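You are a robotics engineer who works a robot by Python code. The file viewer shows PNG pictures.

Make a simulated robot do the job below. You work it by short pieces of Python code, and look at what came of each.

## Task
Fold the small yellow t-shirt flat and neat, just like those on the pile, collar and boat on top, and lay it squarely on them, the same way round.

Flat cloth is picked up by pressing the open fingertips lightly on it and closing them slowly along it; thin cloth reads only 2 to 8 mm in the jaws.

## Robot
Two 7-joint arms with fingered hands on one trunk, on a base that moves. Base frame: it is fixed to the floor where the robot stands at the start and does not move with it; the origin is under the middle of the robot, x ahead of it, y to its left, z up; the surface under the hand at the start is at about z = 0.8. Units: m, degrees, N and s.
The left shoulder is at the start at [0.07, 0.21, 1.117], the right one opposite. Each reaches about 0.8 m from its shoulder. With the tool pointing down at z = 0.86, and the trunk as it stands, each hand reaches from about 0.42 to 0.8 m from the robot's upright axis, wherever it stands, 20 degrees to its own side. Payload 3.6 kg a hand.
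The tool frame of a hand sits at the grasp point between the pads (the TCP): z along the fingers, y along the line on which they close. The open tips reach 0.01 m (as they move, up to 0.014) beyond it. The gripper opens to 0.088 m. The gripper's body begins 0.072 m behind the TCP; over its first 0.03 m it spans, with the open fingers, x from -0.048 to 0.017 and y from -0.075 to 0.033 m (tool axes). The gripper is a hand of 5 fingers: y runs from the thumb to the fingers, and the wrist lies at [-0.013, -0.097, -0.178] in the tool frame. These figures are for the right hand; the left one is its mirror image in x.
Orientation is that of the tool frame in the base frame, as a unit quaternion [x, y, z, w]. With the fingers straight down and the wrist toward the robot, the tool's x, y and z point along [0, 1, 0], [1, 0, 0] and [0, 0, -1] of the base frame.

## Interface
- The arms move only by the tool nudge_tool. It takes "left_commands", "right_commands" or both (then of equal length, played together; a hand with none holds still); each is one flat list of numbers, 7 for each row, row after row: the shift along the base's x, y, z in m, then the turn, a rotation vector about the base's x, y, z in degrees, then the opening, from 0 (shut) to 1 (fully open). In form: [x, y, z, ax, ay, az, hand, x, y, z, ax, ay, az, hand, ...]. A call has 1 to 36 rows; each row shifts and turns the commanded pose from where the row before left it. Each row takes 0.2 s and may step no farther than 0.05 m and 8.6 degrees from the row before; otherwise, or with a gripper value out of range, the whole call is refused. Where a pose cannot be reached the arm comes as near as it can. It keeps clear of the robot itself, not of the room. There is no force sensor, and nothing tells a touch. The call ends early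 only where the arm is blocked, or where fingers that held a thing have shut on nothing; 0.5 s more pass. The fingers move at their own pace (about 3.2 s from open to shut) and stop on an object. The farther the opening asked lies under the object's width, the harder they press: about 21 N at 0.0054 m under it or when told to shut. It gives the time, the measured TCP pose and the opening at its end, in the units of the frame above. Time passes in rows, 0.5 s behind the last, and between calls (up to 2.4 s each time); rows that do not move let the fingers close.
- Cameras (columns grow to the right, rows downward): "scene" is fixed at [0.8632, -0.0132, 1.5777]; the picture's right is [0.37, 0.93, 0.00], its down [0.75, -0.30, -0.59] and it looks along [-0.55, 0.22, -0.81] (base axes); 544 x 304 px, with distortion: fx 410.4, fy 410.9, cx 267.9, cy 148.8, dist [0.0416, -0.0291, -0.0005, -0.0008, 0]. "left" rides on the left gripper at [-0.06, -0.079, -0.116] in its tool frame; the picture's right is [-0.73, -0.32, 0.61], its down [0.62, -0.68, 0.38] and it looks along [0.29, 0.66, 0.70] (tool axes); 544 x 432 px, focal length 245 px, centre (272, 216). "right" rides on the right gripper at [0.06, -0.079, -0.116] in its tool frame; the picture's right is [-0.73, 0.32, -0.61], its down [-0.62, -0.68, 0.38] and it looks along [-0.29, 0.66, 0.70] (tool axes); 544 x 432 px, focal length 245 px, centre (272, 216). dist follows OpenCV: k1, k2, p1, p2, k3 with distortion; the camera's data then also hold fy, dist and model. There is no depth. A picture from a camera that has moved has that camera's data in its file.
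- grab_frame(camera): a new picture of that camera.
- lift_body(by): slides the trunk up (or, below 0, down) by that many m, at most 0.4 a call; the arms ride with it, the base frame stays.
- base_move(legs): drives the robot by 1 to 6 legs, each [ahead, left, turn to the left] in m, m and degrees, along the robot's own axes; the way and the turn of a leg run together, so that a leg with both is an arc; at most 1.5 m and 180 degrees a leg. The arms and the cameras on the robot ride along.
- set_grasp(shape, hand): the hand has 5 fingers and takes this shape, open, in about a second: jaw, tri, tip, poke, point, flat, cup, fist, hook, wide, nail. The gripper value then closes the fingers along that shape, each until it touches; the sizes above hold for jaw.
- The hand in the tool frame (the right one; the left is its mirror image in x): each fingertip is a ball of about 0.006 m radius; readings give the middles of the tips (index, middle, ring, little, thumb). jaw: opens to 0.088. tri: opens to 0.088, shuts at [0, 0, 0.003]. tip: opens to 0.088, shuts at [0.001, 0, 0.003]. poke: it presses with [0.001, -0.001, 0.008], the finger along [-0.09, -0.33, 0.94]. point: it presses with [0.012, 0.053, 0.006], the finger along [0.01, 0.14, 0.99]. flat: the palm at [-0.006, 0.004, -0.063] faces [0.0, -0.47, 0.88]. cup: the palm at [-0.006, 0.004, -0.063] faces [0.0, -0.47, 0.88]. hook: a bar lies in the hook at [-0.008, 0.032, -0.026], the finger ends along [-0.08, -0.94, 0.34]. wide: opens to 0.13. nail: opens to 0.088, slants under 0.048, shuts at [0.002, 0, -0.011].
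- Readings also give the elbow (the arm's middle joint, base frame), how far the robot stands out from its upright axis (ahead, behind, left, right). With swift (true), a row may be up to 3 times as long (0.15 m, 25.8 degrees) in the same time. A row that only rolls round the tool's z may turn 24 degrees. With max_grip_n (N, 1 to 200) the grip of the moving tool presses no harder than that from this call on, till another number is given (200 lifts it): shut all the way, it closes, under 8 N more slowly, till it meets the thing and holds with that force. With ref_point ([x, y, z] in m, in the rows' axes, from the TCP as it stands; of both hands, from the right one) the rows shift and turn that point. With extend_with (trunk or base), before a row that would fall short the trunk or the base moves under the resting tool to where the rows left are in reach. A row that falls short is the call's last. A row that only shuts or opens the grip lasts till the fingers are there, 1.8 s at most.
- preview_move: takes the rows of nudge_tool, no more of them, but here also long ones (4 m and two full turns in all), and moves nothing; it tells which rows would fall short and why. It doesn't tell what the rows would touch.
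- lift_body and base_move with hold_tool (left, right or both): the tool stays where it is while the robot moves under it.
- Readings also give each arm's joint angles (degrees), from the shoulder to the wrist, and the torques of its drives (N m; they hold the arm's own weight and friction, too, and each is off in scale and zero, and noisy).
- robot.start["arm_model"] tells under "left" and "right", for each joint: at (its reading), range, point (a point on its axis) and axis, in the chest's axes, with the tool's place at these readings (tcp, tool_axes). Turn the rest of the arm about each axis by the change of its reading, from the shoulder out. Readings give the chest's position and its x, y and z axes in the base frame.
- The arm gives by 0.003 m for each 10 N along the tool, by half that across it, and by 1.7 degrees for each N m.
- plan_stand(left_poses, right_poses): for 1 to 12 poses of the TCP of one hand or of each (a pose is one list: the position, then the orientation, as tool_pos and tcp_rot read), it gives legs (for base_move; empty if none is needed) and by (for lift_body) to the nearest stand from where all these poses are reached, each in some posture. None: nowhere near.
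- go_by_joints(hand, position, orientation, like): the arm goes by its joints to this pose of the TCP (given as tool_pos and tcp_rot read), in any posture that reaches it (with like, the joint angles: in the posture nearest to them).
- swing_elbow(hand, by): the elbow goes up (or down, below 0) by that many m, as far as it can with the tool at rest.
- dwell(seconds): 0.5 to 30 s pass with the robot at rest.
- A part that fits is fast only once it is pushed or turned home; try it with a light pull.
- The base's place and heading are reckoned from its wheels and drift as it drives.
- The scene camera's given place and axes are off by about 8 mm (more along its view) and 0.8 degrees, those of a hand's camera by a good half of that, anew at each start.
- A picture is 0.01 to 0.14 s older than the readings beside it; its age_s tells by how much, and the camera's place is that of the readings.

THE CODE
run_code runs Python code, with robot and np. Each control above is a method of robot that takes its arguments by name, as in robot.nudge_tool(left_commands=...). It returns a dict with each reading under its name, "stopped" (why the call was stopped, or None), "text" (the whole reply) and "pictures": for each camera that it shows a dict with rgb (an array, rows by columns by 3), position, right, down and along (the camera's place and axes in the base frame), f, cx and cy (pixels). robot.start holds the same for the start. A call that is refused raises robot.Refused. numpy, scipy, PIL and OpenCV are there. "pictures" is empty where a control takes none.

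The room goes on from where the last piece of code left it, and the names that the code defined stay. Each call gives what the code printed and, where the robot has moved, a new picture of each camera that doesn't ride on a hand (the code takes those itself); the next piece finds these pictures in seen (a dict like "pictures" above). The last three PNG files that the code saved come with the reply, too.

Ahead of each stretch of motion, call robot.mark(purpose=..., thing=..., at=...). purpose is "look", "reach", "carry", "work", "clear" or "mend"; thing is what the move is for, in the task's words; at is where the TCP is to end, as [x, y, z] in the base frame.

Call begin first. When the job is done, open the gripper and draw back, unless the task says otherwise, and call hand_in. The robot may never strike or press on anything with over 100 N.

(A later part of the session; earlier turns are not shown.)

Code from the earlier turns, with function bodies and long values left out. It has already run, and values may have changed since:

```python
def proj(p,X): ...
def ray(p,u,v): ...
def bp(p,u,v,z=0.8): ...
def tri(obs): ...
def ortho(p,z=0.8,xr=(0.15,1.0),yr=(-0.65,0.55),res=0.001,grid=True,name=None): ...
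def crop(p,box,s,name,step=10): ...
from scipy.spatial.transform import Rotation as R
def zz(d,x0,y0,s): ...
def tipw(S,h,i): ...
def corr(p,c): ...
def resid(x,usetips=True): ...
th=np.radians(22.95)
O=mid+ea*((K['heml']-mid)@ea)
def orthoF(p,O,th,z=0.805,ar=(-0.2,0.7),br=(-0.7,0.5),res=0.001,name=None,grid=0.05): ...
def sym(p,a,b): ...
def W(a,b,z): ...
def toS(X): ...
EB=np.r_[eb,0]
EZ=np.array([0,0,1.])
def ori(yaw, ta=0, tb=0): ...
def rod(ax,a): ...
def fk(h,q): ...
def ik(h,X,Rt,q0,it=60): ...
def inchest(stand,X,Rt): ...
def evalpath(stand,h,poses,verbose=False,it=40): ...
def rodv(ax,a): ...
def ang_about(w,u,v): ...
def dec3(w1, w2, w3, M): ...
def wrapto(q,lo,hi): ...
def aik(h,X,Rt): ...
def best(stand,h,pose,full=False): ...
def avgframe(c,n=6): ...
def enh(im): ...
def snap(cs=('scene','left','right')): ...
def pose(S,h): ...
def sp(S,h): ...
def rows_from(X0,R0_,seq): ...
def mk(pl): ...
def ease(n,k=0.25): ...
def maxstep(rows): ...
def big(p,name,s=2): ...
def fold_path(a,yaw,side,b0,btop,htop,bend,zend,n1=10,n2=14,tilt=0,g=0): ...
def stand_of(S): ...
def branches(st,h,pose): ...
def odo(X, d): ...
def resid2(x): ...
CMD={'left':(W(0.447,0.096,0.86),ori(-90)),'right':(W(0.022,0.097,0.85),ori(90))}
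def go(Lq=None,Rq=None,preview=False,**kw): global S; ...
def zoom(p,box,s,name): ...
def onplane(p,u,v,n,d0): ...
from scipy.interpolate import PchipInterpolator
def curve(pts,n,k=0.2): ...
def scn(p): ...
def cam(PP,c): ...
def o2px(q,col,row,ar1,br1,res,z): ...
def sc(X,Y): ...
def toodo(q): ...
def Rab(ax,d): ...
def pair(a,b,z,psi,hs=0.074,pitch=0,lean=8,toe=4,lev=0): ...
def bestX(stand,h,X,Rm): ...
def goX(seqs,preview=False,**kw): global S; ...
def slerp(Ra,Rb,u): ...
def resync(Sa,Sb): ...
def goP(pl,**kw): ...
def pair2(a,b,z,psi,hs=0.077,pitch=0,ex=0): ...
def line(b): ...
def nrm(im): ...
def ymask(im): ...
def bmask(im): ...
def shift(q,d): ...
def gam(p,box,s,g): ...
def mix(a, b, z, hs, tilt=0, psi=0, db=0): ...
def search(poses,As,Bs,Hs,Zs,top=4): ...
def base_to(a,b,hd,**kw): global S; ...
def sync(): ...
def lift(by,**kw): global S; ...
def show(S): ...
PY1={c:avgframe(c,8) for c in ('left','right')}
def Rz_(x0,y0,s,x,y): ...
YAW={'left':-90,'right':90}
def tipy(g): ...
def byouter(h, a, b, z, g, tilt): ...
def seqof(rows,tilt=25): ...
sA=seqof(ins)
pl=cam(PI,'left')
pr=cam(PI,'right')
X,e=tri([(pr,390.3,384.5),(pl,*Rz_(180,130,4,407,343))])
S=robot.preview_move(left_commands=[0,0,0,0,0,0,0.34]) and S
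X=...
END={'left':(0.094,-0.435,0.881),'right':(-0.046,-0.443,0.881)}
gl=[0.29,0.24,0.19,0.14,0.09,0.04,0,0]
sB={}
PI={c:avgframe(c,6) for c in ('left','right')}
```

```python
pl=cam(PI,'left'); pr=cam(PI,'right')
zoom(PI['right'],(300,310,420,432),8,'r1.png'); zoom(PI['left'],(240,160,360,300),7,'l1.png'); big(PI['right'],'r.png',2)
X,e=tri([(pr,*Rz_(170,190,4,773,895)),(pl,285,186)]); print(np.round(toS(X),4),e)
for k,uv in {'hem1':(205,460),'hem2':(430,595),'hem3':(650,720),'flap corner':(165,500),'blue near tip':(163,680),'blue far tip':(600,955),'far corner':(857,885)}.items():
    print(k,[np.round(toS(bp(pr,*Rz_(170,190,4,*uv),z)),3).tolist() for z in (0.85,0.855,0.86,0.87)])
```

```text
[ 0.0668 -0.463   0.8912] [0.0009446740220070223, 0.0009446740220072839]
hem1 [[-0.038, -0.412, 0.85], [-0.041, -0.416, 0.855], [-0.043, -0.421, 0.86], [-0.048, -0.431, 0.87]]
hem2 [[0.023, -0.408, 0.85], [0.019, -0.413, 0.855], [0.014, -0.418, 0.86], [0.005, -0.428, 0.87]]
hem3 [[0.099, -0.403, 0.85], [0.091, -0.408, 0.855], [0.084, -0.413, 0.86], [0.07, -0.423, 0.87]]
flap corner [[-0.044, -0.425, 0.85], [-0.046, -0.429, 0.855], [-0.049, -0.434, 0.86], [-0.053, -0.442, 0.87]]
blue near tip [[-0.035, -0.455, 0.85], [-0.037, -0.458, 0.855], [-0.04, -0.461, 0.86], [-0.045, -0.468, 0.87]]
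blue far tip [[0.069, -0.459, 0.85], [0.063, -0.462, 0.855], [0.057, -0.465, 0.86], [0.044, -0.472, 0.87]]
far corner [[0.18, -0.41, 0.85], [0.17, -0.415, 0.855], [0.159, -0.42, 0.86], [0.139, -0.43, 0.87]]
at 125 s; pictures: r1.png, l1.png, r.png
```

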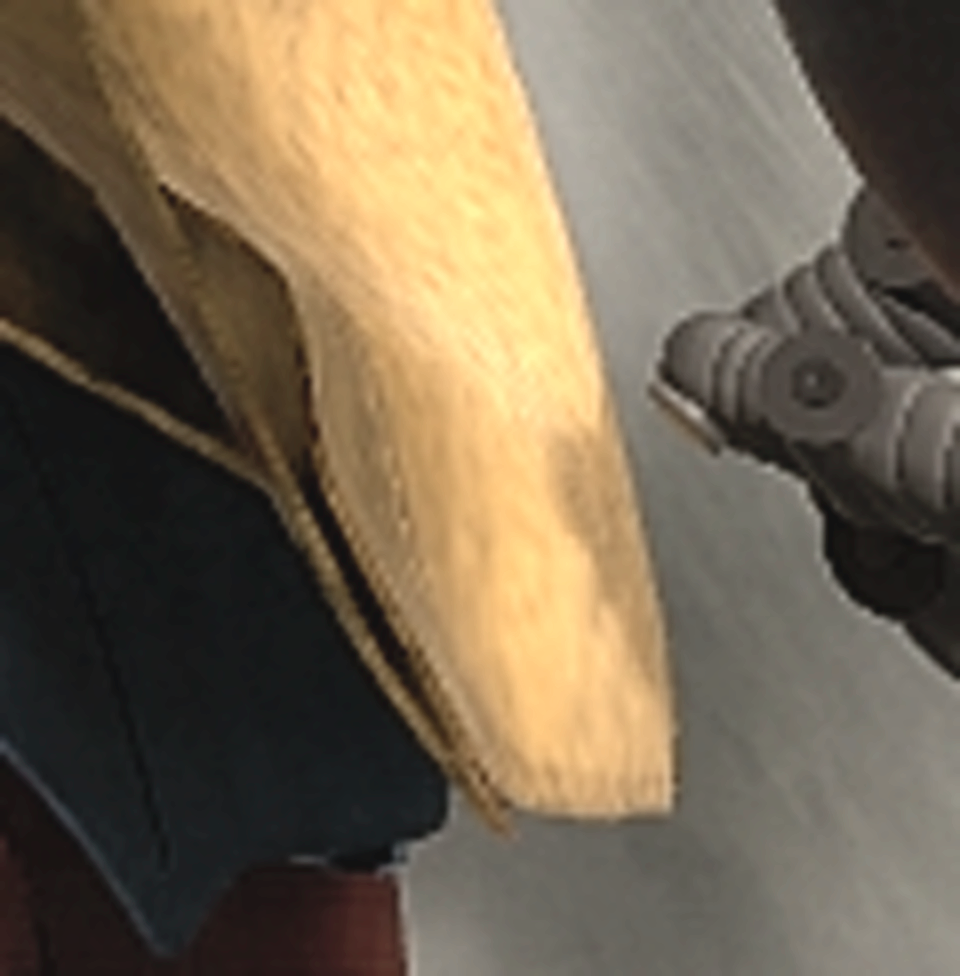

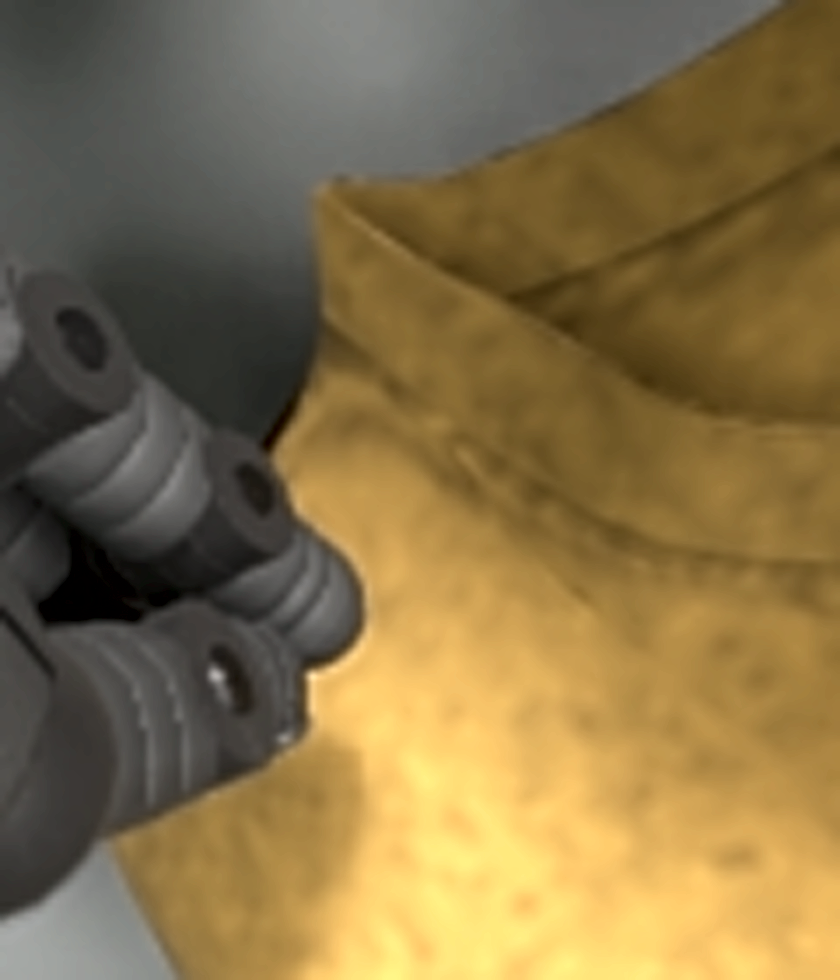

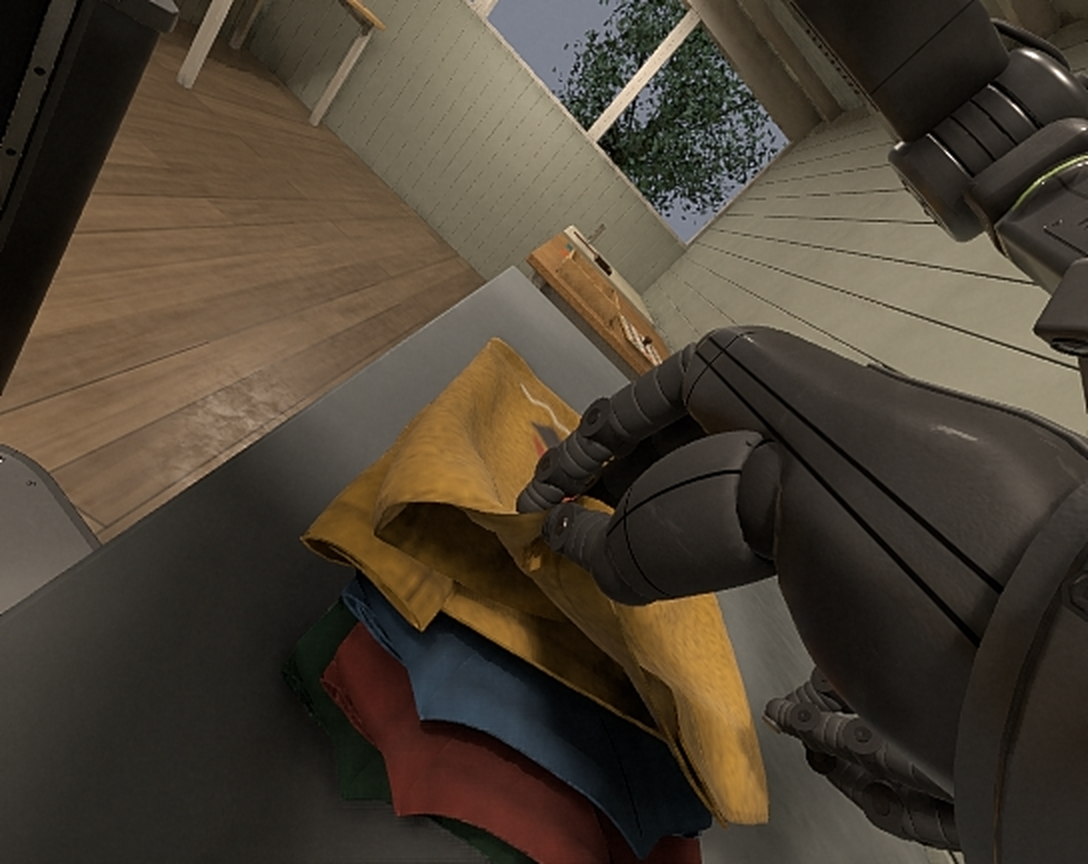

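```python
X,e=tri([(pr,*Rz_(300,310,8,515,800)),(pl,*Rz_(240,160,7,322,318))]); print('band',np.round(toS(X),4),e)
p0=cam(PY1,'right')
for k,uv0,uv1,z in [('red near tip',Rz_(165,215,7,378,874),Rz_(170,190,4,115,870),0.828),('blue near tip',Rz_(165,215,7,440,752),Rz_(170,190,4,163,680),0.849),('blue far tip',Rz_(250,290,7,412,650),Rz_(170,190,4,600,955),0.849),
   ('blue near corner',Rz_(165,215,7,238,435),Rz_(170,190,4,5,428),0.852),('green near tip',Rz_(165,215,7,237,850),(170.3,398.5),0.808),('red near corner',Rz_(165,215,7,186,565),(160.5,339),0.831)]:
    print(k,np.round(toS(bp(p0,*uv0,z)),4),np.round(toS(bp(pr,*uv1,z)),4))
PS=snap(('scene',)); zoom(PS['scene'],(0,170,134,304),7,'s.png')
```

```text
band [ 0.0772 -0.4545  0.8858] [0.0003517616468165516, 0.00035176164681651227]
red near tip [-0.0228 -0.4725  0.828 ] [-0.0225 -0.4702  0.828 ]
blue near tip [-0.0297 -0.4694  0.849 ] [-0.0341 -0.4539  0.849 ]
blue far tip [ 0.0757 -0.4781  0.849 ] [ 0.0706 -0.4582  0.849 ]
blue near corner [-0.0725 -0.4464  0.852 ] [-0.077  -0.4317  0.852 ]
green near tip [-0.0345 -0.465   0.808 ] [-0.0343 -0.4632  0.808 ]
red near corner [-0.0652 -0.4497  0.831 ] [-0.0647 -0.4464  0.831 ]
at 125 s; pictures: s.png
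```

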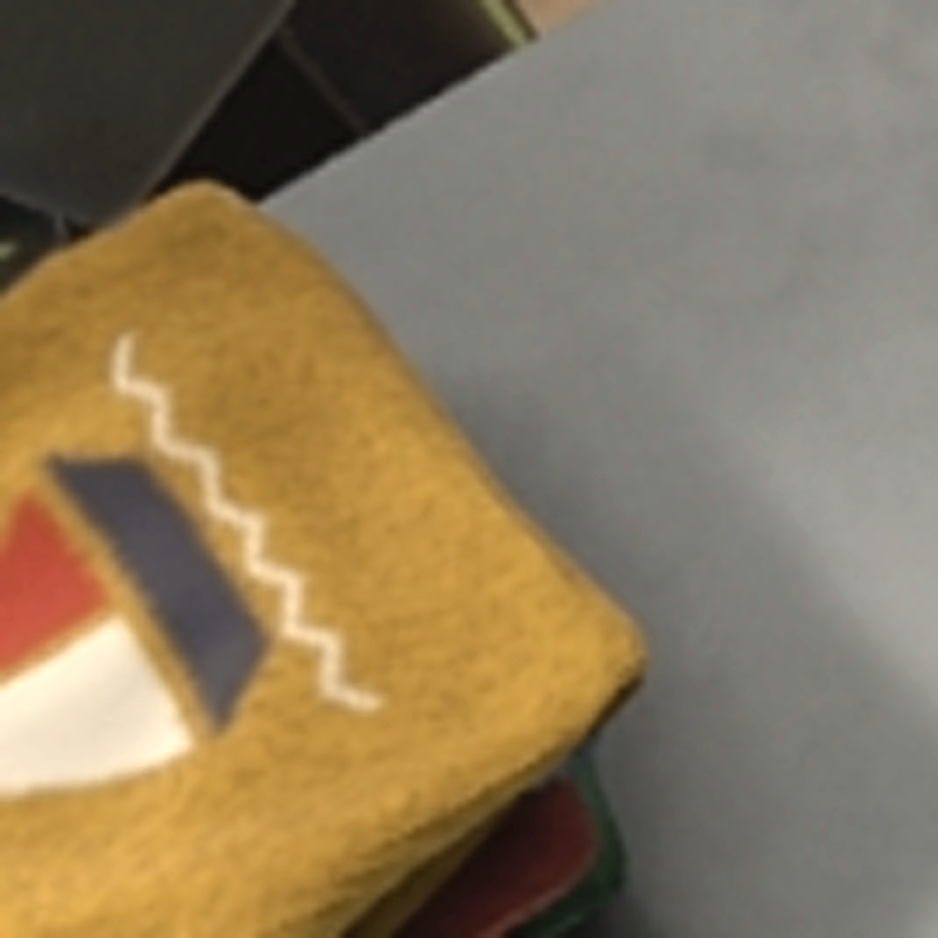

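```python
X0,Rm=CMD['left']
tgt=byouter('left',0.078,-0.474,0.876,0.55,25)[0]
p0_=np.array(toS(X0)); p1_=np.array(toS(tgt))
pts,u=curve([p0_,[0.086,-0.446,0.918],[0.080,-0.452,0.905],p1_],9)
sL=[(W(*p),Rm,min(0.55,0.065*(i+1))) for i,p in enumerate(pts)]
XR,RR=CMD['right']
sR=[(XR+(EZ*0.016+EB*0.002)*k,RR,0) for k in ease(9,0.3)]
ok=goX({'left':sL,'right':sR},preview=True)
if ok:
    robot.mark(purpose='mend',thing='small yellow t-shirt',at=[float(x) for x in W(0.078,-0.43,0.89)])
    goX({'left':sL,'right':sR})
    PI={c:avgframe(c,6) for c in ('left','right')}
    zoom(PI['right'],(300,310,440,432),7,'r1.png'); zoom(PI['left'],(200,160,360,330),6,'l1.png')
```

```text
{'left_commands': (np.float64(0.008), np.float64(0.0)), 'right_commands': (np.float64(0.0023), np.float64(0.0))}
every row is in reach
left fingertips at the last pose, as now bent (base frame): [[0.552, -0.438, 0.886], [0.566, -0.428, 0.889], [0.579, -0.426, 0.891], [0.594, -0.427, 0.899], [0.558, -0.432, 0.892]]
right fingertips at the last pose, as now bent (base frame): [[0.428, -0.463, 0.936], [0.442, -0.452, 0.937], [0.457, -0.455, 0.938], [0.469, -0.453, 0.948], [0.438, -0.462, 0.94]]
t 127.0 stopped None
left [ 0.0787 -0.4469  0.8918] -90.0 [25.  -0.1] w 0.0464 q [89, 16, -110, 89, 88, -58, 8] mid/thumb [0.01, 0.0299, 0.0032] [0.0002, -0.0301, 0.0018]
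right [-0.0459 -0.4293  0.9373] 90.0 [25.1 -0. ] w 0.0011 q [78, 48, -103, 110, 141, -45, -87] mid/thumb [-0.0104, 0.0093, 0.0035] [-0.003, 0.0036, -0.0011]
at 127 s; pictures: scene, r1.png, l1.png
```

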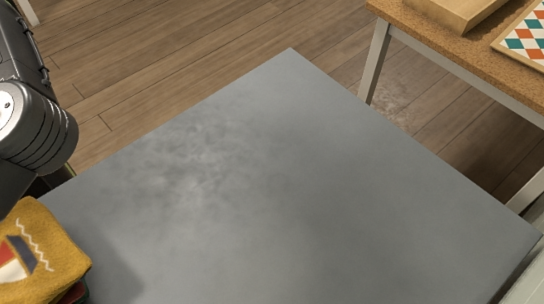

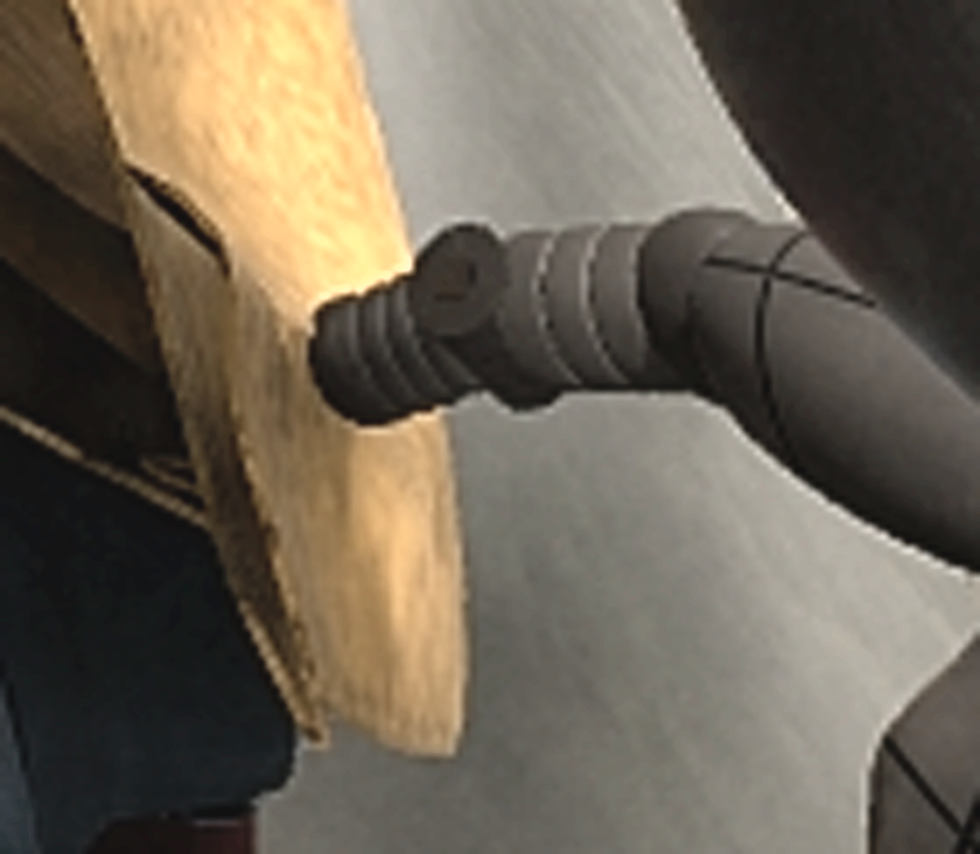

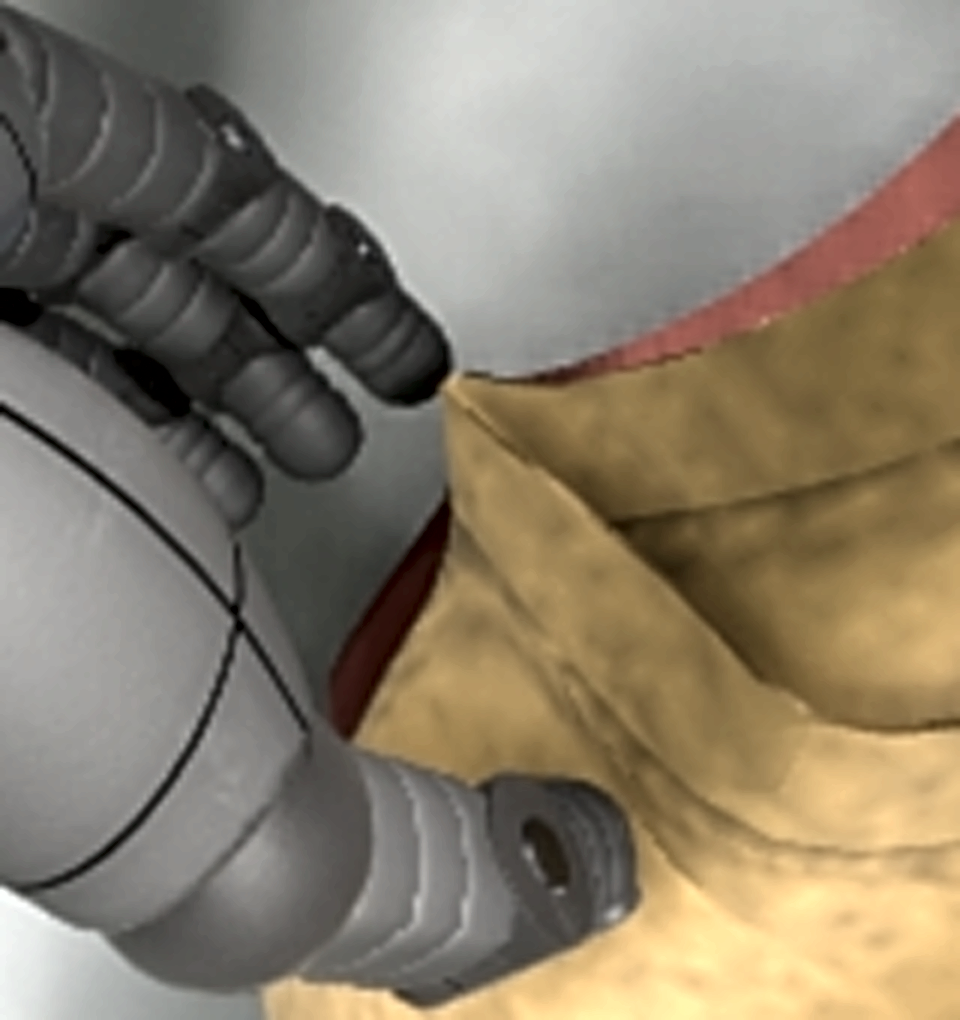

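```python
pl=cam(PI,'left'); pr=cam(PI,'right')
for k,r,l in [('tip',Rz_(300,310,7,322,745),Rz_(200,160,6,447,377)),('band',Rz_(300,310,7,328,715),Rz_(200,160,6,452,510)),('e1',Rz_(300,310,7,370,740),Rz_(200,160,6,395,670)),('corner',Rz_(300,310,7,455,752),Rz_(200,160,6,262,990))]:
    X,e=tri([(pr,*r),(pl,*l)]); print(k,np.round(toS(X),4),np.round(e,4))
def tips(h):
    X=np.array(S[h+'_tool_pos']); Rm=R.from_quat(S[h+'_tcp_rot']).as_matrix()
    return [np.round(toS(X+Rm@np.array(t)),4).tolist() for t in S[h+'_fingertips']]
print(tips('left'))
```

```text
tip [ 0.0623 -0.4608  0.8967] [0.0007 0.0007]
band [ 0.0728 -0.4522  0.8905] [0.0002 0.0002]
e1 [ 0.0929 -0.4447  0.8817] [0.0008 0.0008]
corner [ 0.1411 -0.4254  0.8644] [0.0004 0.0004]
[[0.0732, -0.4719, 0.8762], [0.0887, -0.4727, 0.8763], [0.1016, -0.4744, 0.8795], [0.1142, -0.4804, 0.8881], [0.0789, -0.4189, 0.9029]]
at 127 s; pictures: none, as the robot has not moved
```

```python
rows=[(0.076,-0.469,0.875,0.54),(0.074,-0.461,0.874,0.52),(0.072,-0.450,0.8735,0.48),(0.072,-0.441,0.874,0.43),(0.072,-0.436,0.877,0.38),(0.072,-0.434,0.880,0.33),(0.072,-0.434,0.883,0.28),(0.072,-0.434,0.885,0.23),(0.072,-0.434,0.887,0.18),(0.072,-0.434,0.889,0.13),(0.072,-0.434,0.890,0.08),(0.072,-0.434,0.891,0.03),(0.072,-0.434,0.891,0),(0.072,-0.434,0.891,0)]
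sL=[byouter('left',a,b,z,g,25) for a,b,z,g in rows]
X1,Rm,_=sL[-1]; X2=W(0.078,-0.421,0.935)
sL+=[(X1+(X2-X1)*k,Rm,0) for k in (0.08,0.28,0.55,0.82,1)]
if goX({'left':sL},preview=True):
    goX({'left':sL})
    PI={c:avgframe(c,4) for c in ('left','right')}
    big(PI['right'],'r.png',2); big(PI['left'],'l.png',2)
```

```text
{'left_commands': (np.float64(0.0108), np.float64(0.0))}
every row is in reach
left fingertips at the last pose, as now bent (base frame): [[0.553, -0.435, 0.92], [0.567, -0.429, 0.92], [0.58, -0.426, 0.922], [0.593, -0.425, 0.931], [0.536, -0.383, 0.946]]
t 131.6 stopped None
left [ 0.0787 -0.4198  0.9349] -90.1 [24.9 -0.3] w 0.0061 q [95, 22, -108, 98, 90, -61, 9] mid/thumb [0.0094, 0.0083, 0.0021] [-0.0019, 0.001, -0.0008]
right [-0.0458 -0.4292  0.9373] 90.0 [25.1 -0. ] w 0.0011 q [79, 48, -104, 110, 143, -45, -88] mid/thumb [-0.0104, 0.0093, 0.0035] [-0.003, 0.0036, -0.0011]
at 132 s; pictures: scene, r.png, l.png
```

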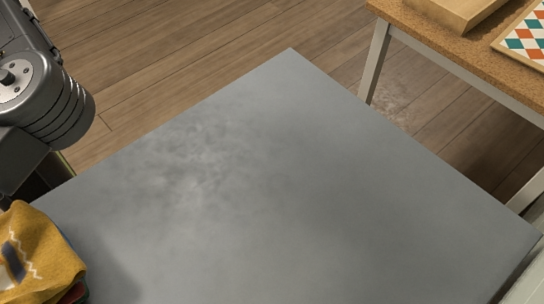

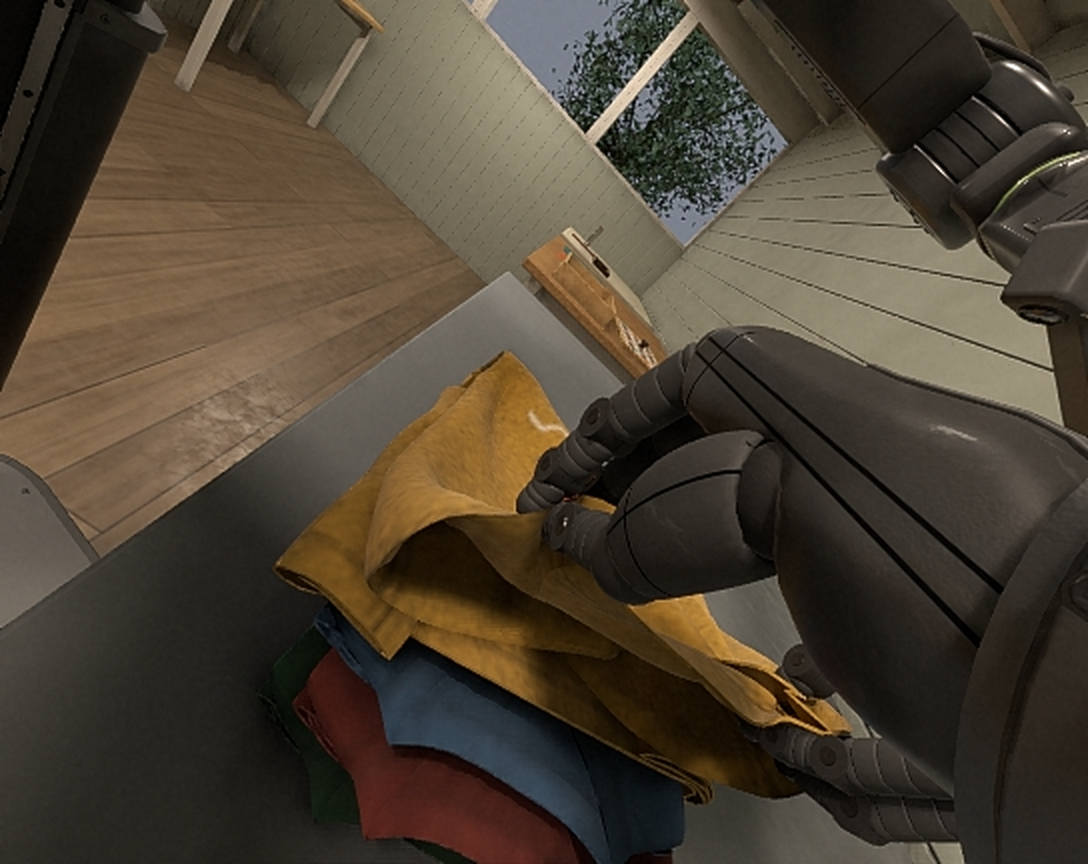

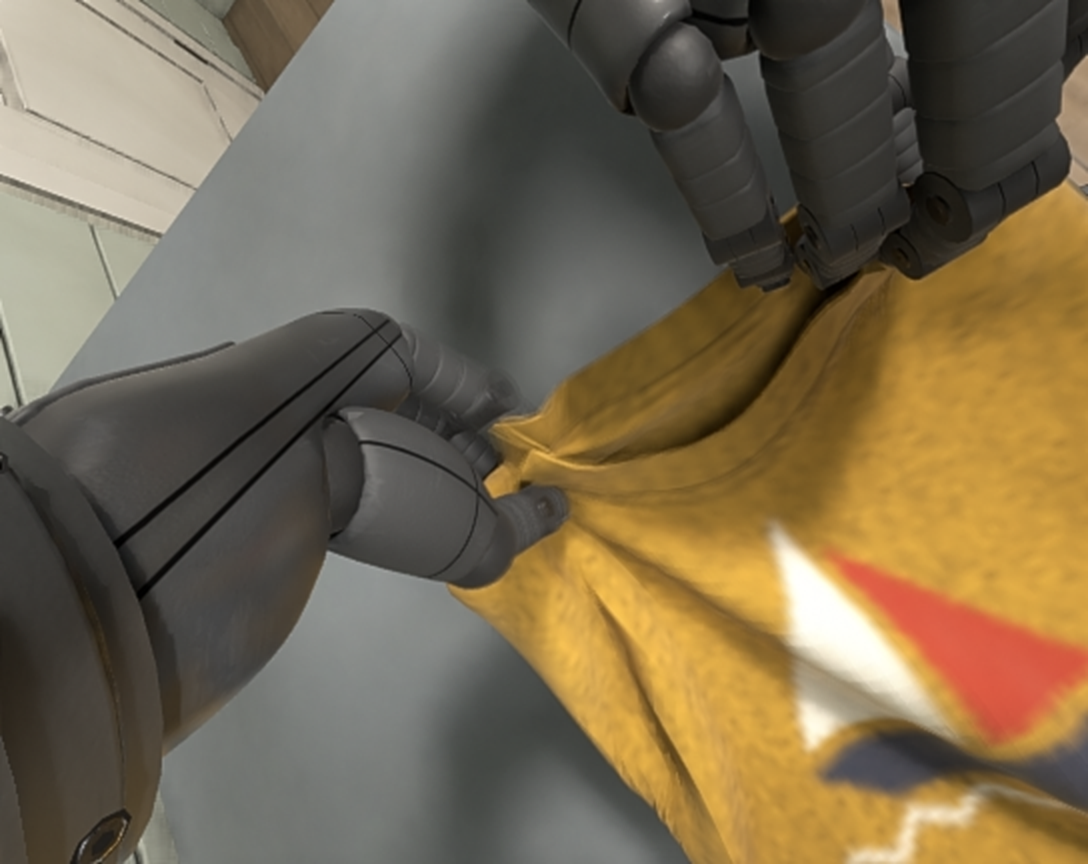

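```python
poses=[mix(line(b)-0.008,b,z,0.064,t,0) for b,z,t in [(-0.02,0.815,-20),(-0.12,0.95,-8),(-0.26,1.0,5),(-0.46,0.885,20)]]
import time; t0=time.time()
search(poses,[-0.46,-0.42,-0.38,-0.34,-0.30],[-0.2,-0.15,-0.1,-0.05,0.0,0.05],[-10,-23,-35,-45,-55],[1.206,1.15],top=10)
print(time.time()-t0)
```

```text
9 (-0.3, -0.1, -23, 1.15) ['24j4', '9j4', '27j4', '9j2', '11j2', '20j4', '14j4', '13j6']
   7 (-0.34, -0.1, -23, 1.15) ['31j4', '17j4', '34j4', '7j2', '10j2', '29j4', '23j4', '11j6']
   7 (-0.3, -0.1, -23, 1.206) ['32j4', '11j4', '26j4', '7j2', '12j6', '22j4', '14j4', '14j6']
   5 (-0.34, -0.2, -10, 1.206) ['30j6', '27j4', '33j4', '10j2', '5j2', '29j2', '12j4', '27j6']
   5 (-0.34, -0.2, -10, 1.15) ['30j5', '25j4', '33j4', '11j2', '5j2', '29j6', '11j4', '25j6']
   4 (-0.34, -0.1, -23, 1.206) ['40j4', '20j4', '34j4', '4j2', '10j2', '30j4', '23j4', '12j5']
   4 (-0.3, -0.15, -23, 1.206) ['34j1', '10j4', '19j4', '19j2', '4j2', '26j2', '13j4', '21j6']
   4 (-0.3, -0.05, -35, 1.206) ['26j4', '6j4', '24j4', '15j2', '10j2', '28j4', '27j4', '4j5']
   3 (-0.38, -0.2, -10, 1.15) ['27j6', '35j4', '34j3', '8j2', '3j2', '29j6', '20j4', '23j5']
   3 (-0.3, -0.2, -10, 1.206) ['33j5', '18j4', '24j4', '12j2', '6j2', '24j4', '3j4', '26j4']
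1.7018306255340576
at 132 s; pictures: none, as the robot has not moved
```

```python
def arc(pts,n,g=0,hs=0.0625,db=0.004,k=0.2):
    # pts: (a,b,z,tilt)
    P=np.array(pts,float); d=np.r_[0,np.cumsum(np.linalg.norm(np.diff(P[:,:3],axis=0),axis=1))]; d/=d[-1]
    Q=PchipInterpolator(d,P)(ease(n,k)); out={'left':[],'right':[]}
    for a,b,z,t in Q:
        out['left'].append((W(a+hs,b+db,z),ori(-90,t),g)); out['right'].append((W(a-hs,b-db,z),ori(90,t),g))
    return out
s1=arc([(0.016,-0.425,0.936,25),(0.018,-0.385,0.968,20),(0.02,-0.32,0.992,8)],7)
robot.mark(purpose='mend',thing='small yellow t-shirt',at=[float(x) for x in W(-0.037,-0.035,0.82)])
if goX(s1,preview=True):
    goX(s1)
    st=stand_of(S); base_to(st[0]+0.004,st[1]+0.15,st[2])
    PI={c:avgframe(c,3) for c in ('left','right')}
    big(PI['right'],'r.png',2); big(PI['left'],'l.png',2)
```

```text
{'left_commands': (np.float64(0.0206), np.float64(3.91)), 'right_commands': (np.float64(0.0206), np.float64(3.91))}
every row is in reach
left fingertips at the last pose, as now bent (base frame): [[0.512, -0.322, 0.987], [0.523, -0.313, 0.989], [0.533, -0.305, 0.992], [0.546, -0.303, 1.001], [0.511, -0.312, 0.993]]
right fingertips at the last pose, as now bent (base frame): [[0.389, -0.364, 0.99], [0.404, -0.353, 0.989], [0.419, -0.356, 0.992], [0.43, -0.351, 1.003], [0.4, -0.362, 0.994]]
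t 135.3 stopped None
left [ 0.0828 -0.3153  0.992 ] -90.1 [ 7.9 -0.1] w 0.0015 q [99, 54, -106, 122, 89, -51, 1] mid/thumb [0.0097, 0.0075, 0.0029] [-0.0021, 0.0018, -0.0011]
right [-0.0422 -0.3228  0.9927] 90.2 [8.1 0. ] w 0.0011 q [106, 24, -116, 120, 128, -27, -48] mid/thumb [-0.0104, 0.0093, 0.0035] [-0.0035, 0.0036, -0.0019]
leg [-0.056  0.139] 0.0
t 137.2 stopped None
left [ 0.0863 -0.1648  0.9923] -90.1 [ 7.8 -0.1] w 0.0015 q [99, 54, -106, 123, 89, -51, 1] mid/thumb [0.0097, 0.0075, 0.0029] [-0.0021, 0.0018, -0.0011]
right [-0.0386 -0.1725  0.9929] 90.2 [8. 0.] w 0.0011 q [106, 24, -117, 120, 128, -27, -48] mid/thumb [-0.0104, 0.0093, 0.0035] [-0.0035, 0.0036, -0.0019]
[ -0.35   -0.104 -23.25    1.207]
at 138 s; pictures: scene, r.png, l.png
```

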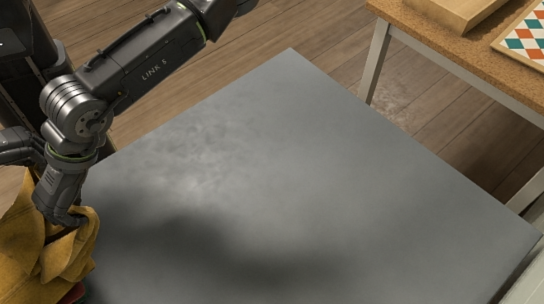

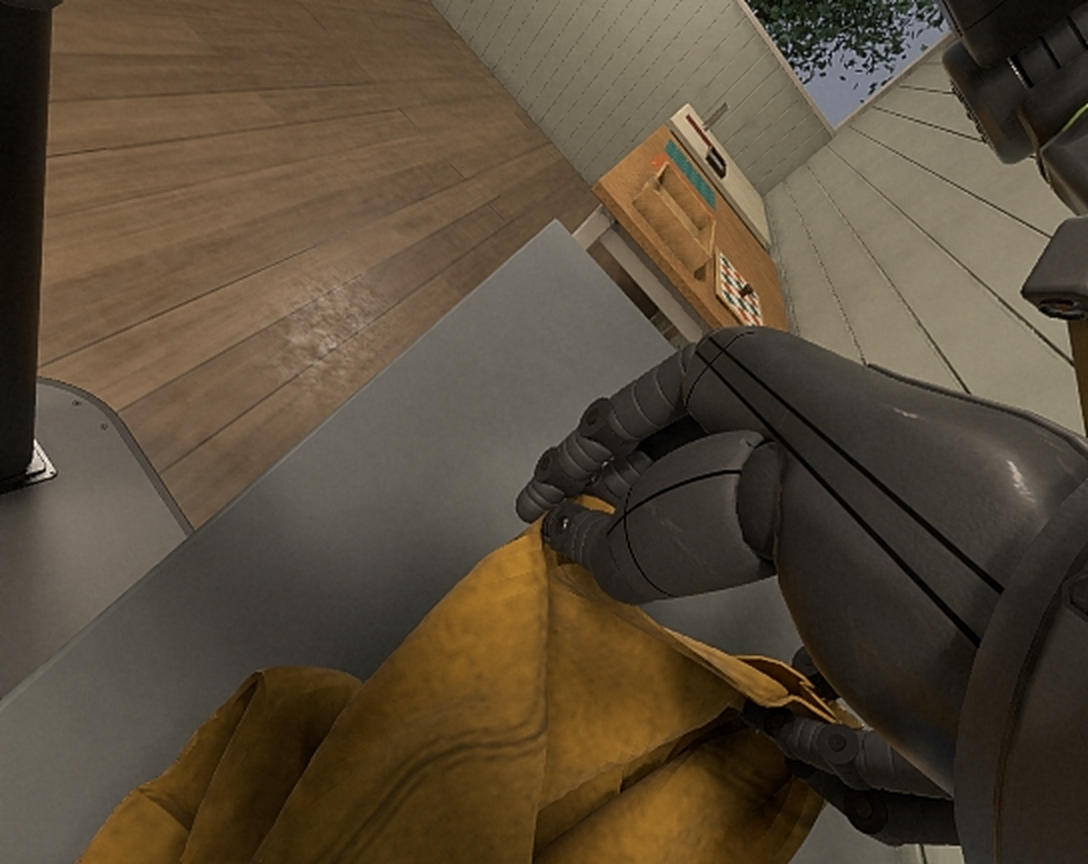

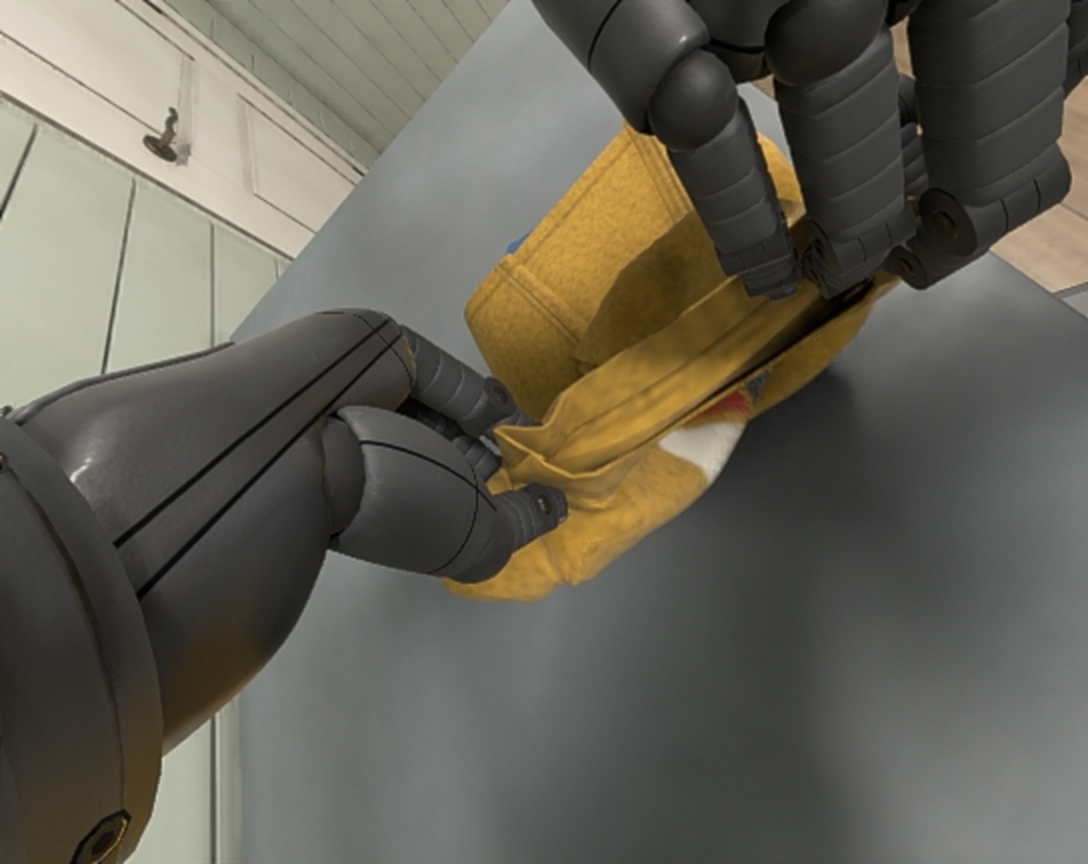

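```python
s2=arc([(0.024,-0.1686,0.9926,8),(0.025,-0.11,0.965,-4),(0.026,-0.06,0.905,-14),(0.027,-0.035,0.83,-20)],11)
if goX(s2,preview=True):
    goX(s2)
    PI={c:avgframe(c,3) for c in ('left','right','scene')}
    big(PI['right'],'r.png',2); big(PI['left'],'l.png',2); zoom(PI['scene'],(0,100,220,304),4,'s.png')
```

```text
{'left_commands': (np.float64(0.0249), np.float64(4.33)), 'right_commands': (np.float64(0.0249), np.float64(4.33))}
every row is in reach
left fingertips at the last pose, as now bent (base frame): [[0.404, -0.06, 0.83], [0.419, -0.052, 0.83], [0.428, -0.04, 0.831], [0.439, -0.034, 0.841], [0.405, -0.05, 0.832]]
right fingertips at the last pose, as now bent (base frame): [[0.286, -0.103, 0.825], [0.302, -0.093, 0.823], [0.315, -0.094, 0.829], [0.324, -0.084, 0.838], [0.296, -0.099, 0.83]]
t 143.6 stopped None
left [ 0.0891 -0.0322  0.8298] -90.0 [-19.6  -0. ] w 0.0015 q [56, 80, -101, 110, 159, -22, -109] mid/thumb [0.0097, 0.0075, 0.0029] [-0.0004, 0.0022, -0.0009]
right [-0.0357 -0.0403  0.8297] 90.0 [-20.   -0.1] w 0.0011 q [94, -24, -126, 90, 95, -35, -4] mid/thumb [-0.0109, 0.0102, 0.0046] [-0.0027, 0.0038, -0.002]
at 145 s; pictures: scene, r.png, l.png, s.png
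```

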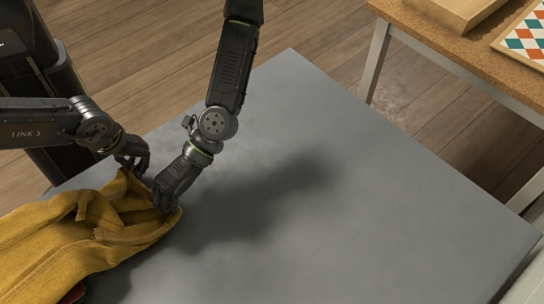

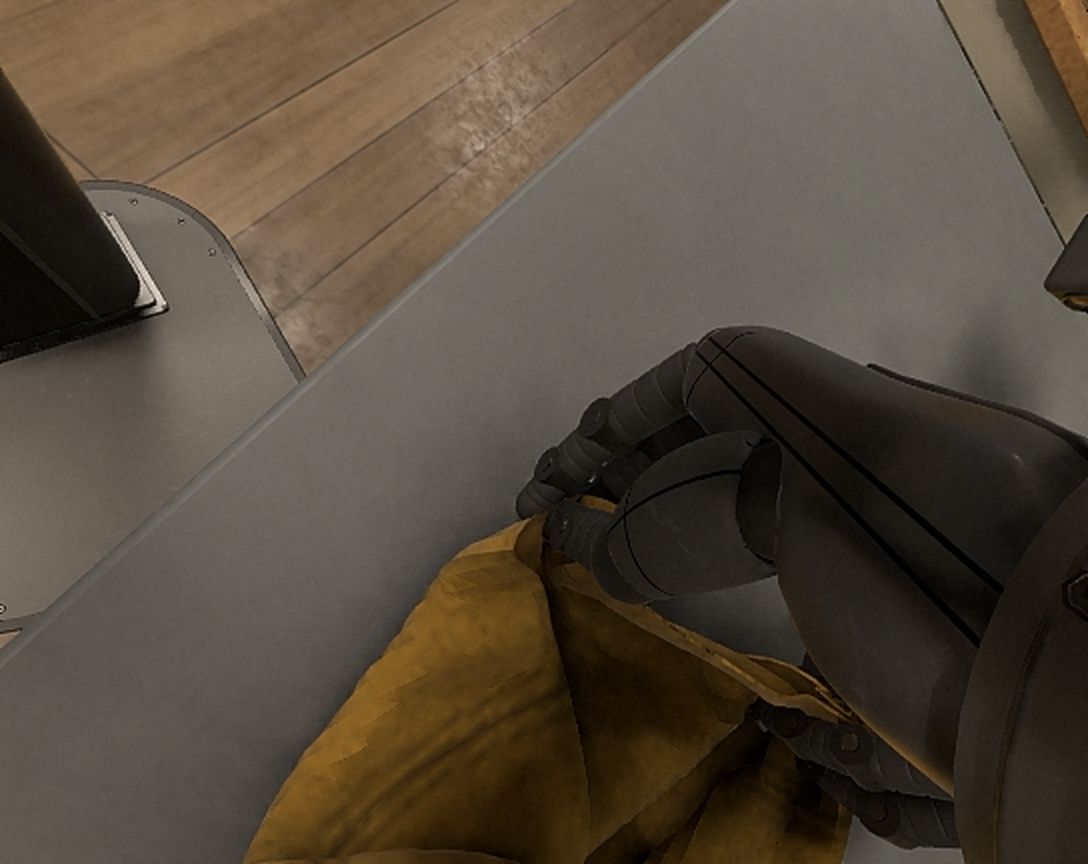

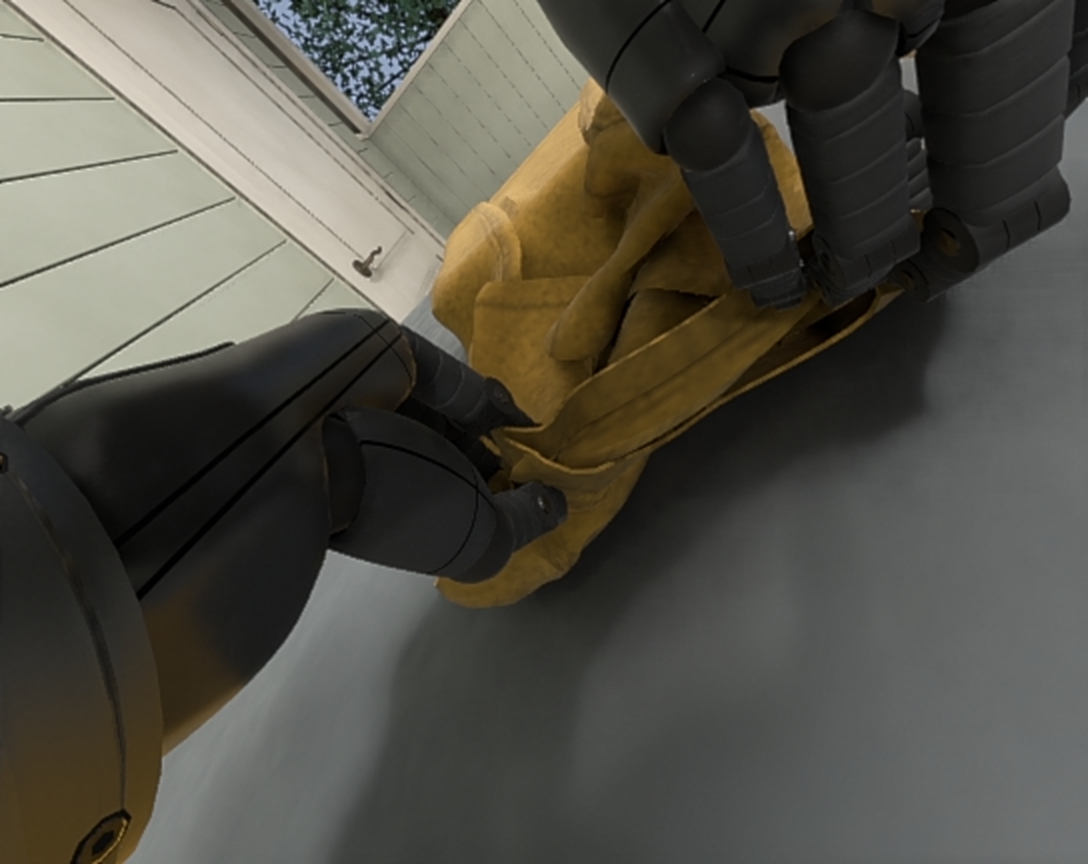

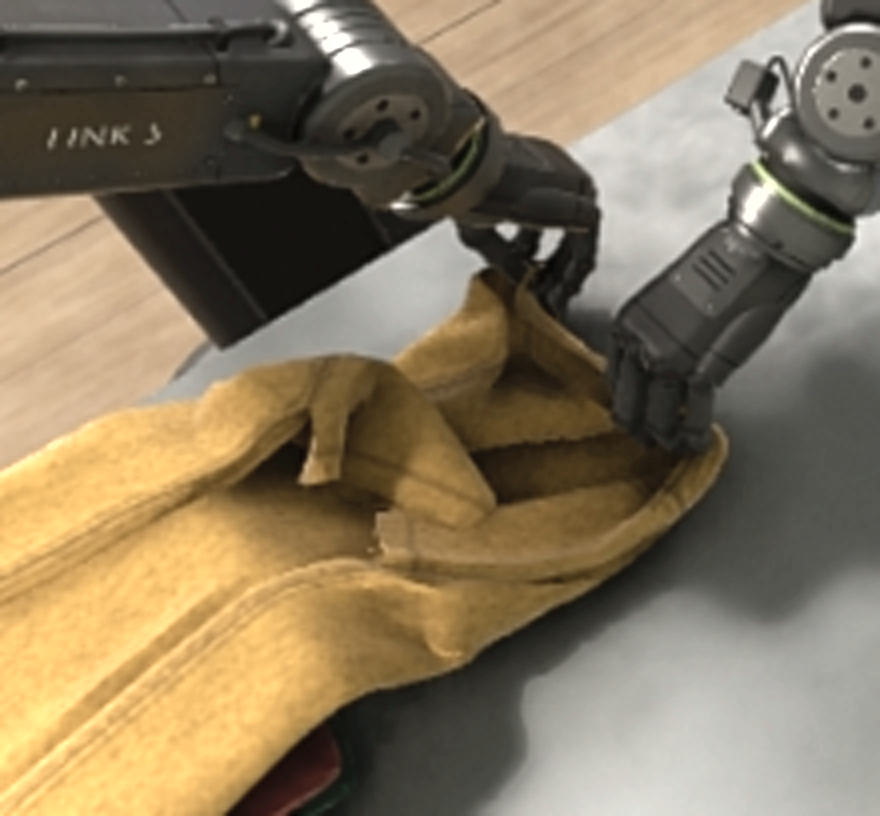

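```python
PI['scene']=avgframe('scene',8)
ps=cam(PI,'scene')
im1=orthoF(ps,O,th,z=0.812,ar=(-0.2,0.25),br=(-0.35,0.1),res=0.0005,name='o1.png')
im2=orthoF(ps,O,th,z=0.872,ar=(-0.2,0.25),br=(-0.35,0.1),res=0.0005,name='o2.png')
zoom(PI['scene'],(0,150,200,304),5,'s.png')
```

```text
at 148 s; pictures: o1.png, o2.png, s.png
```

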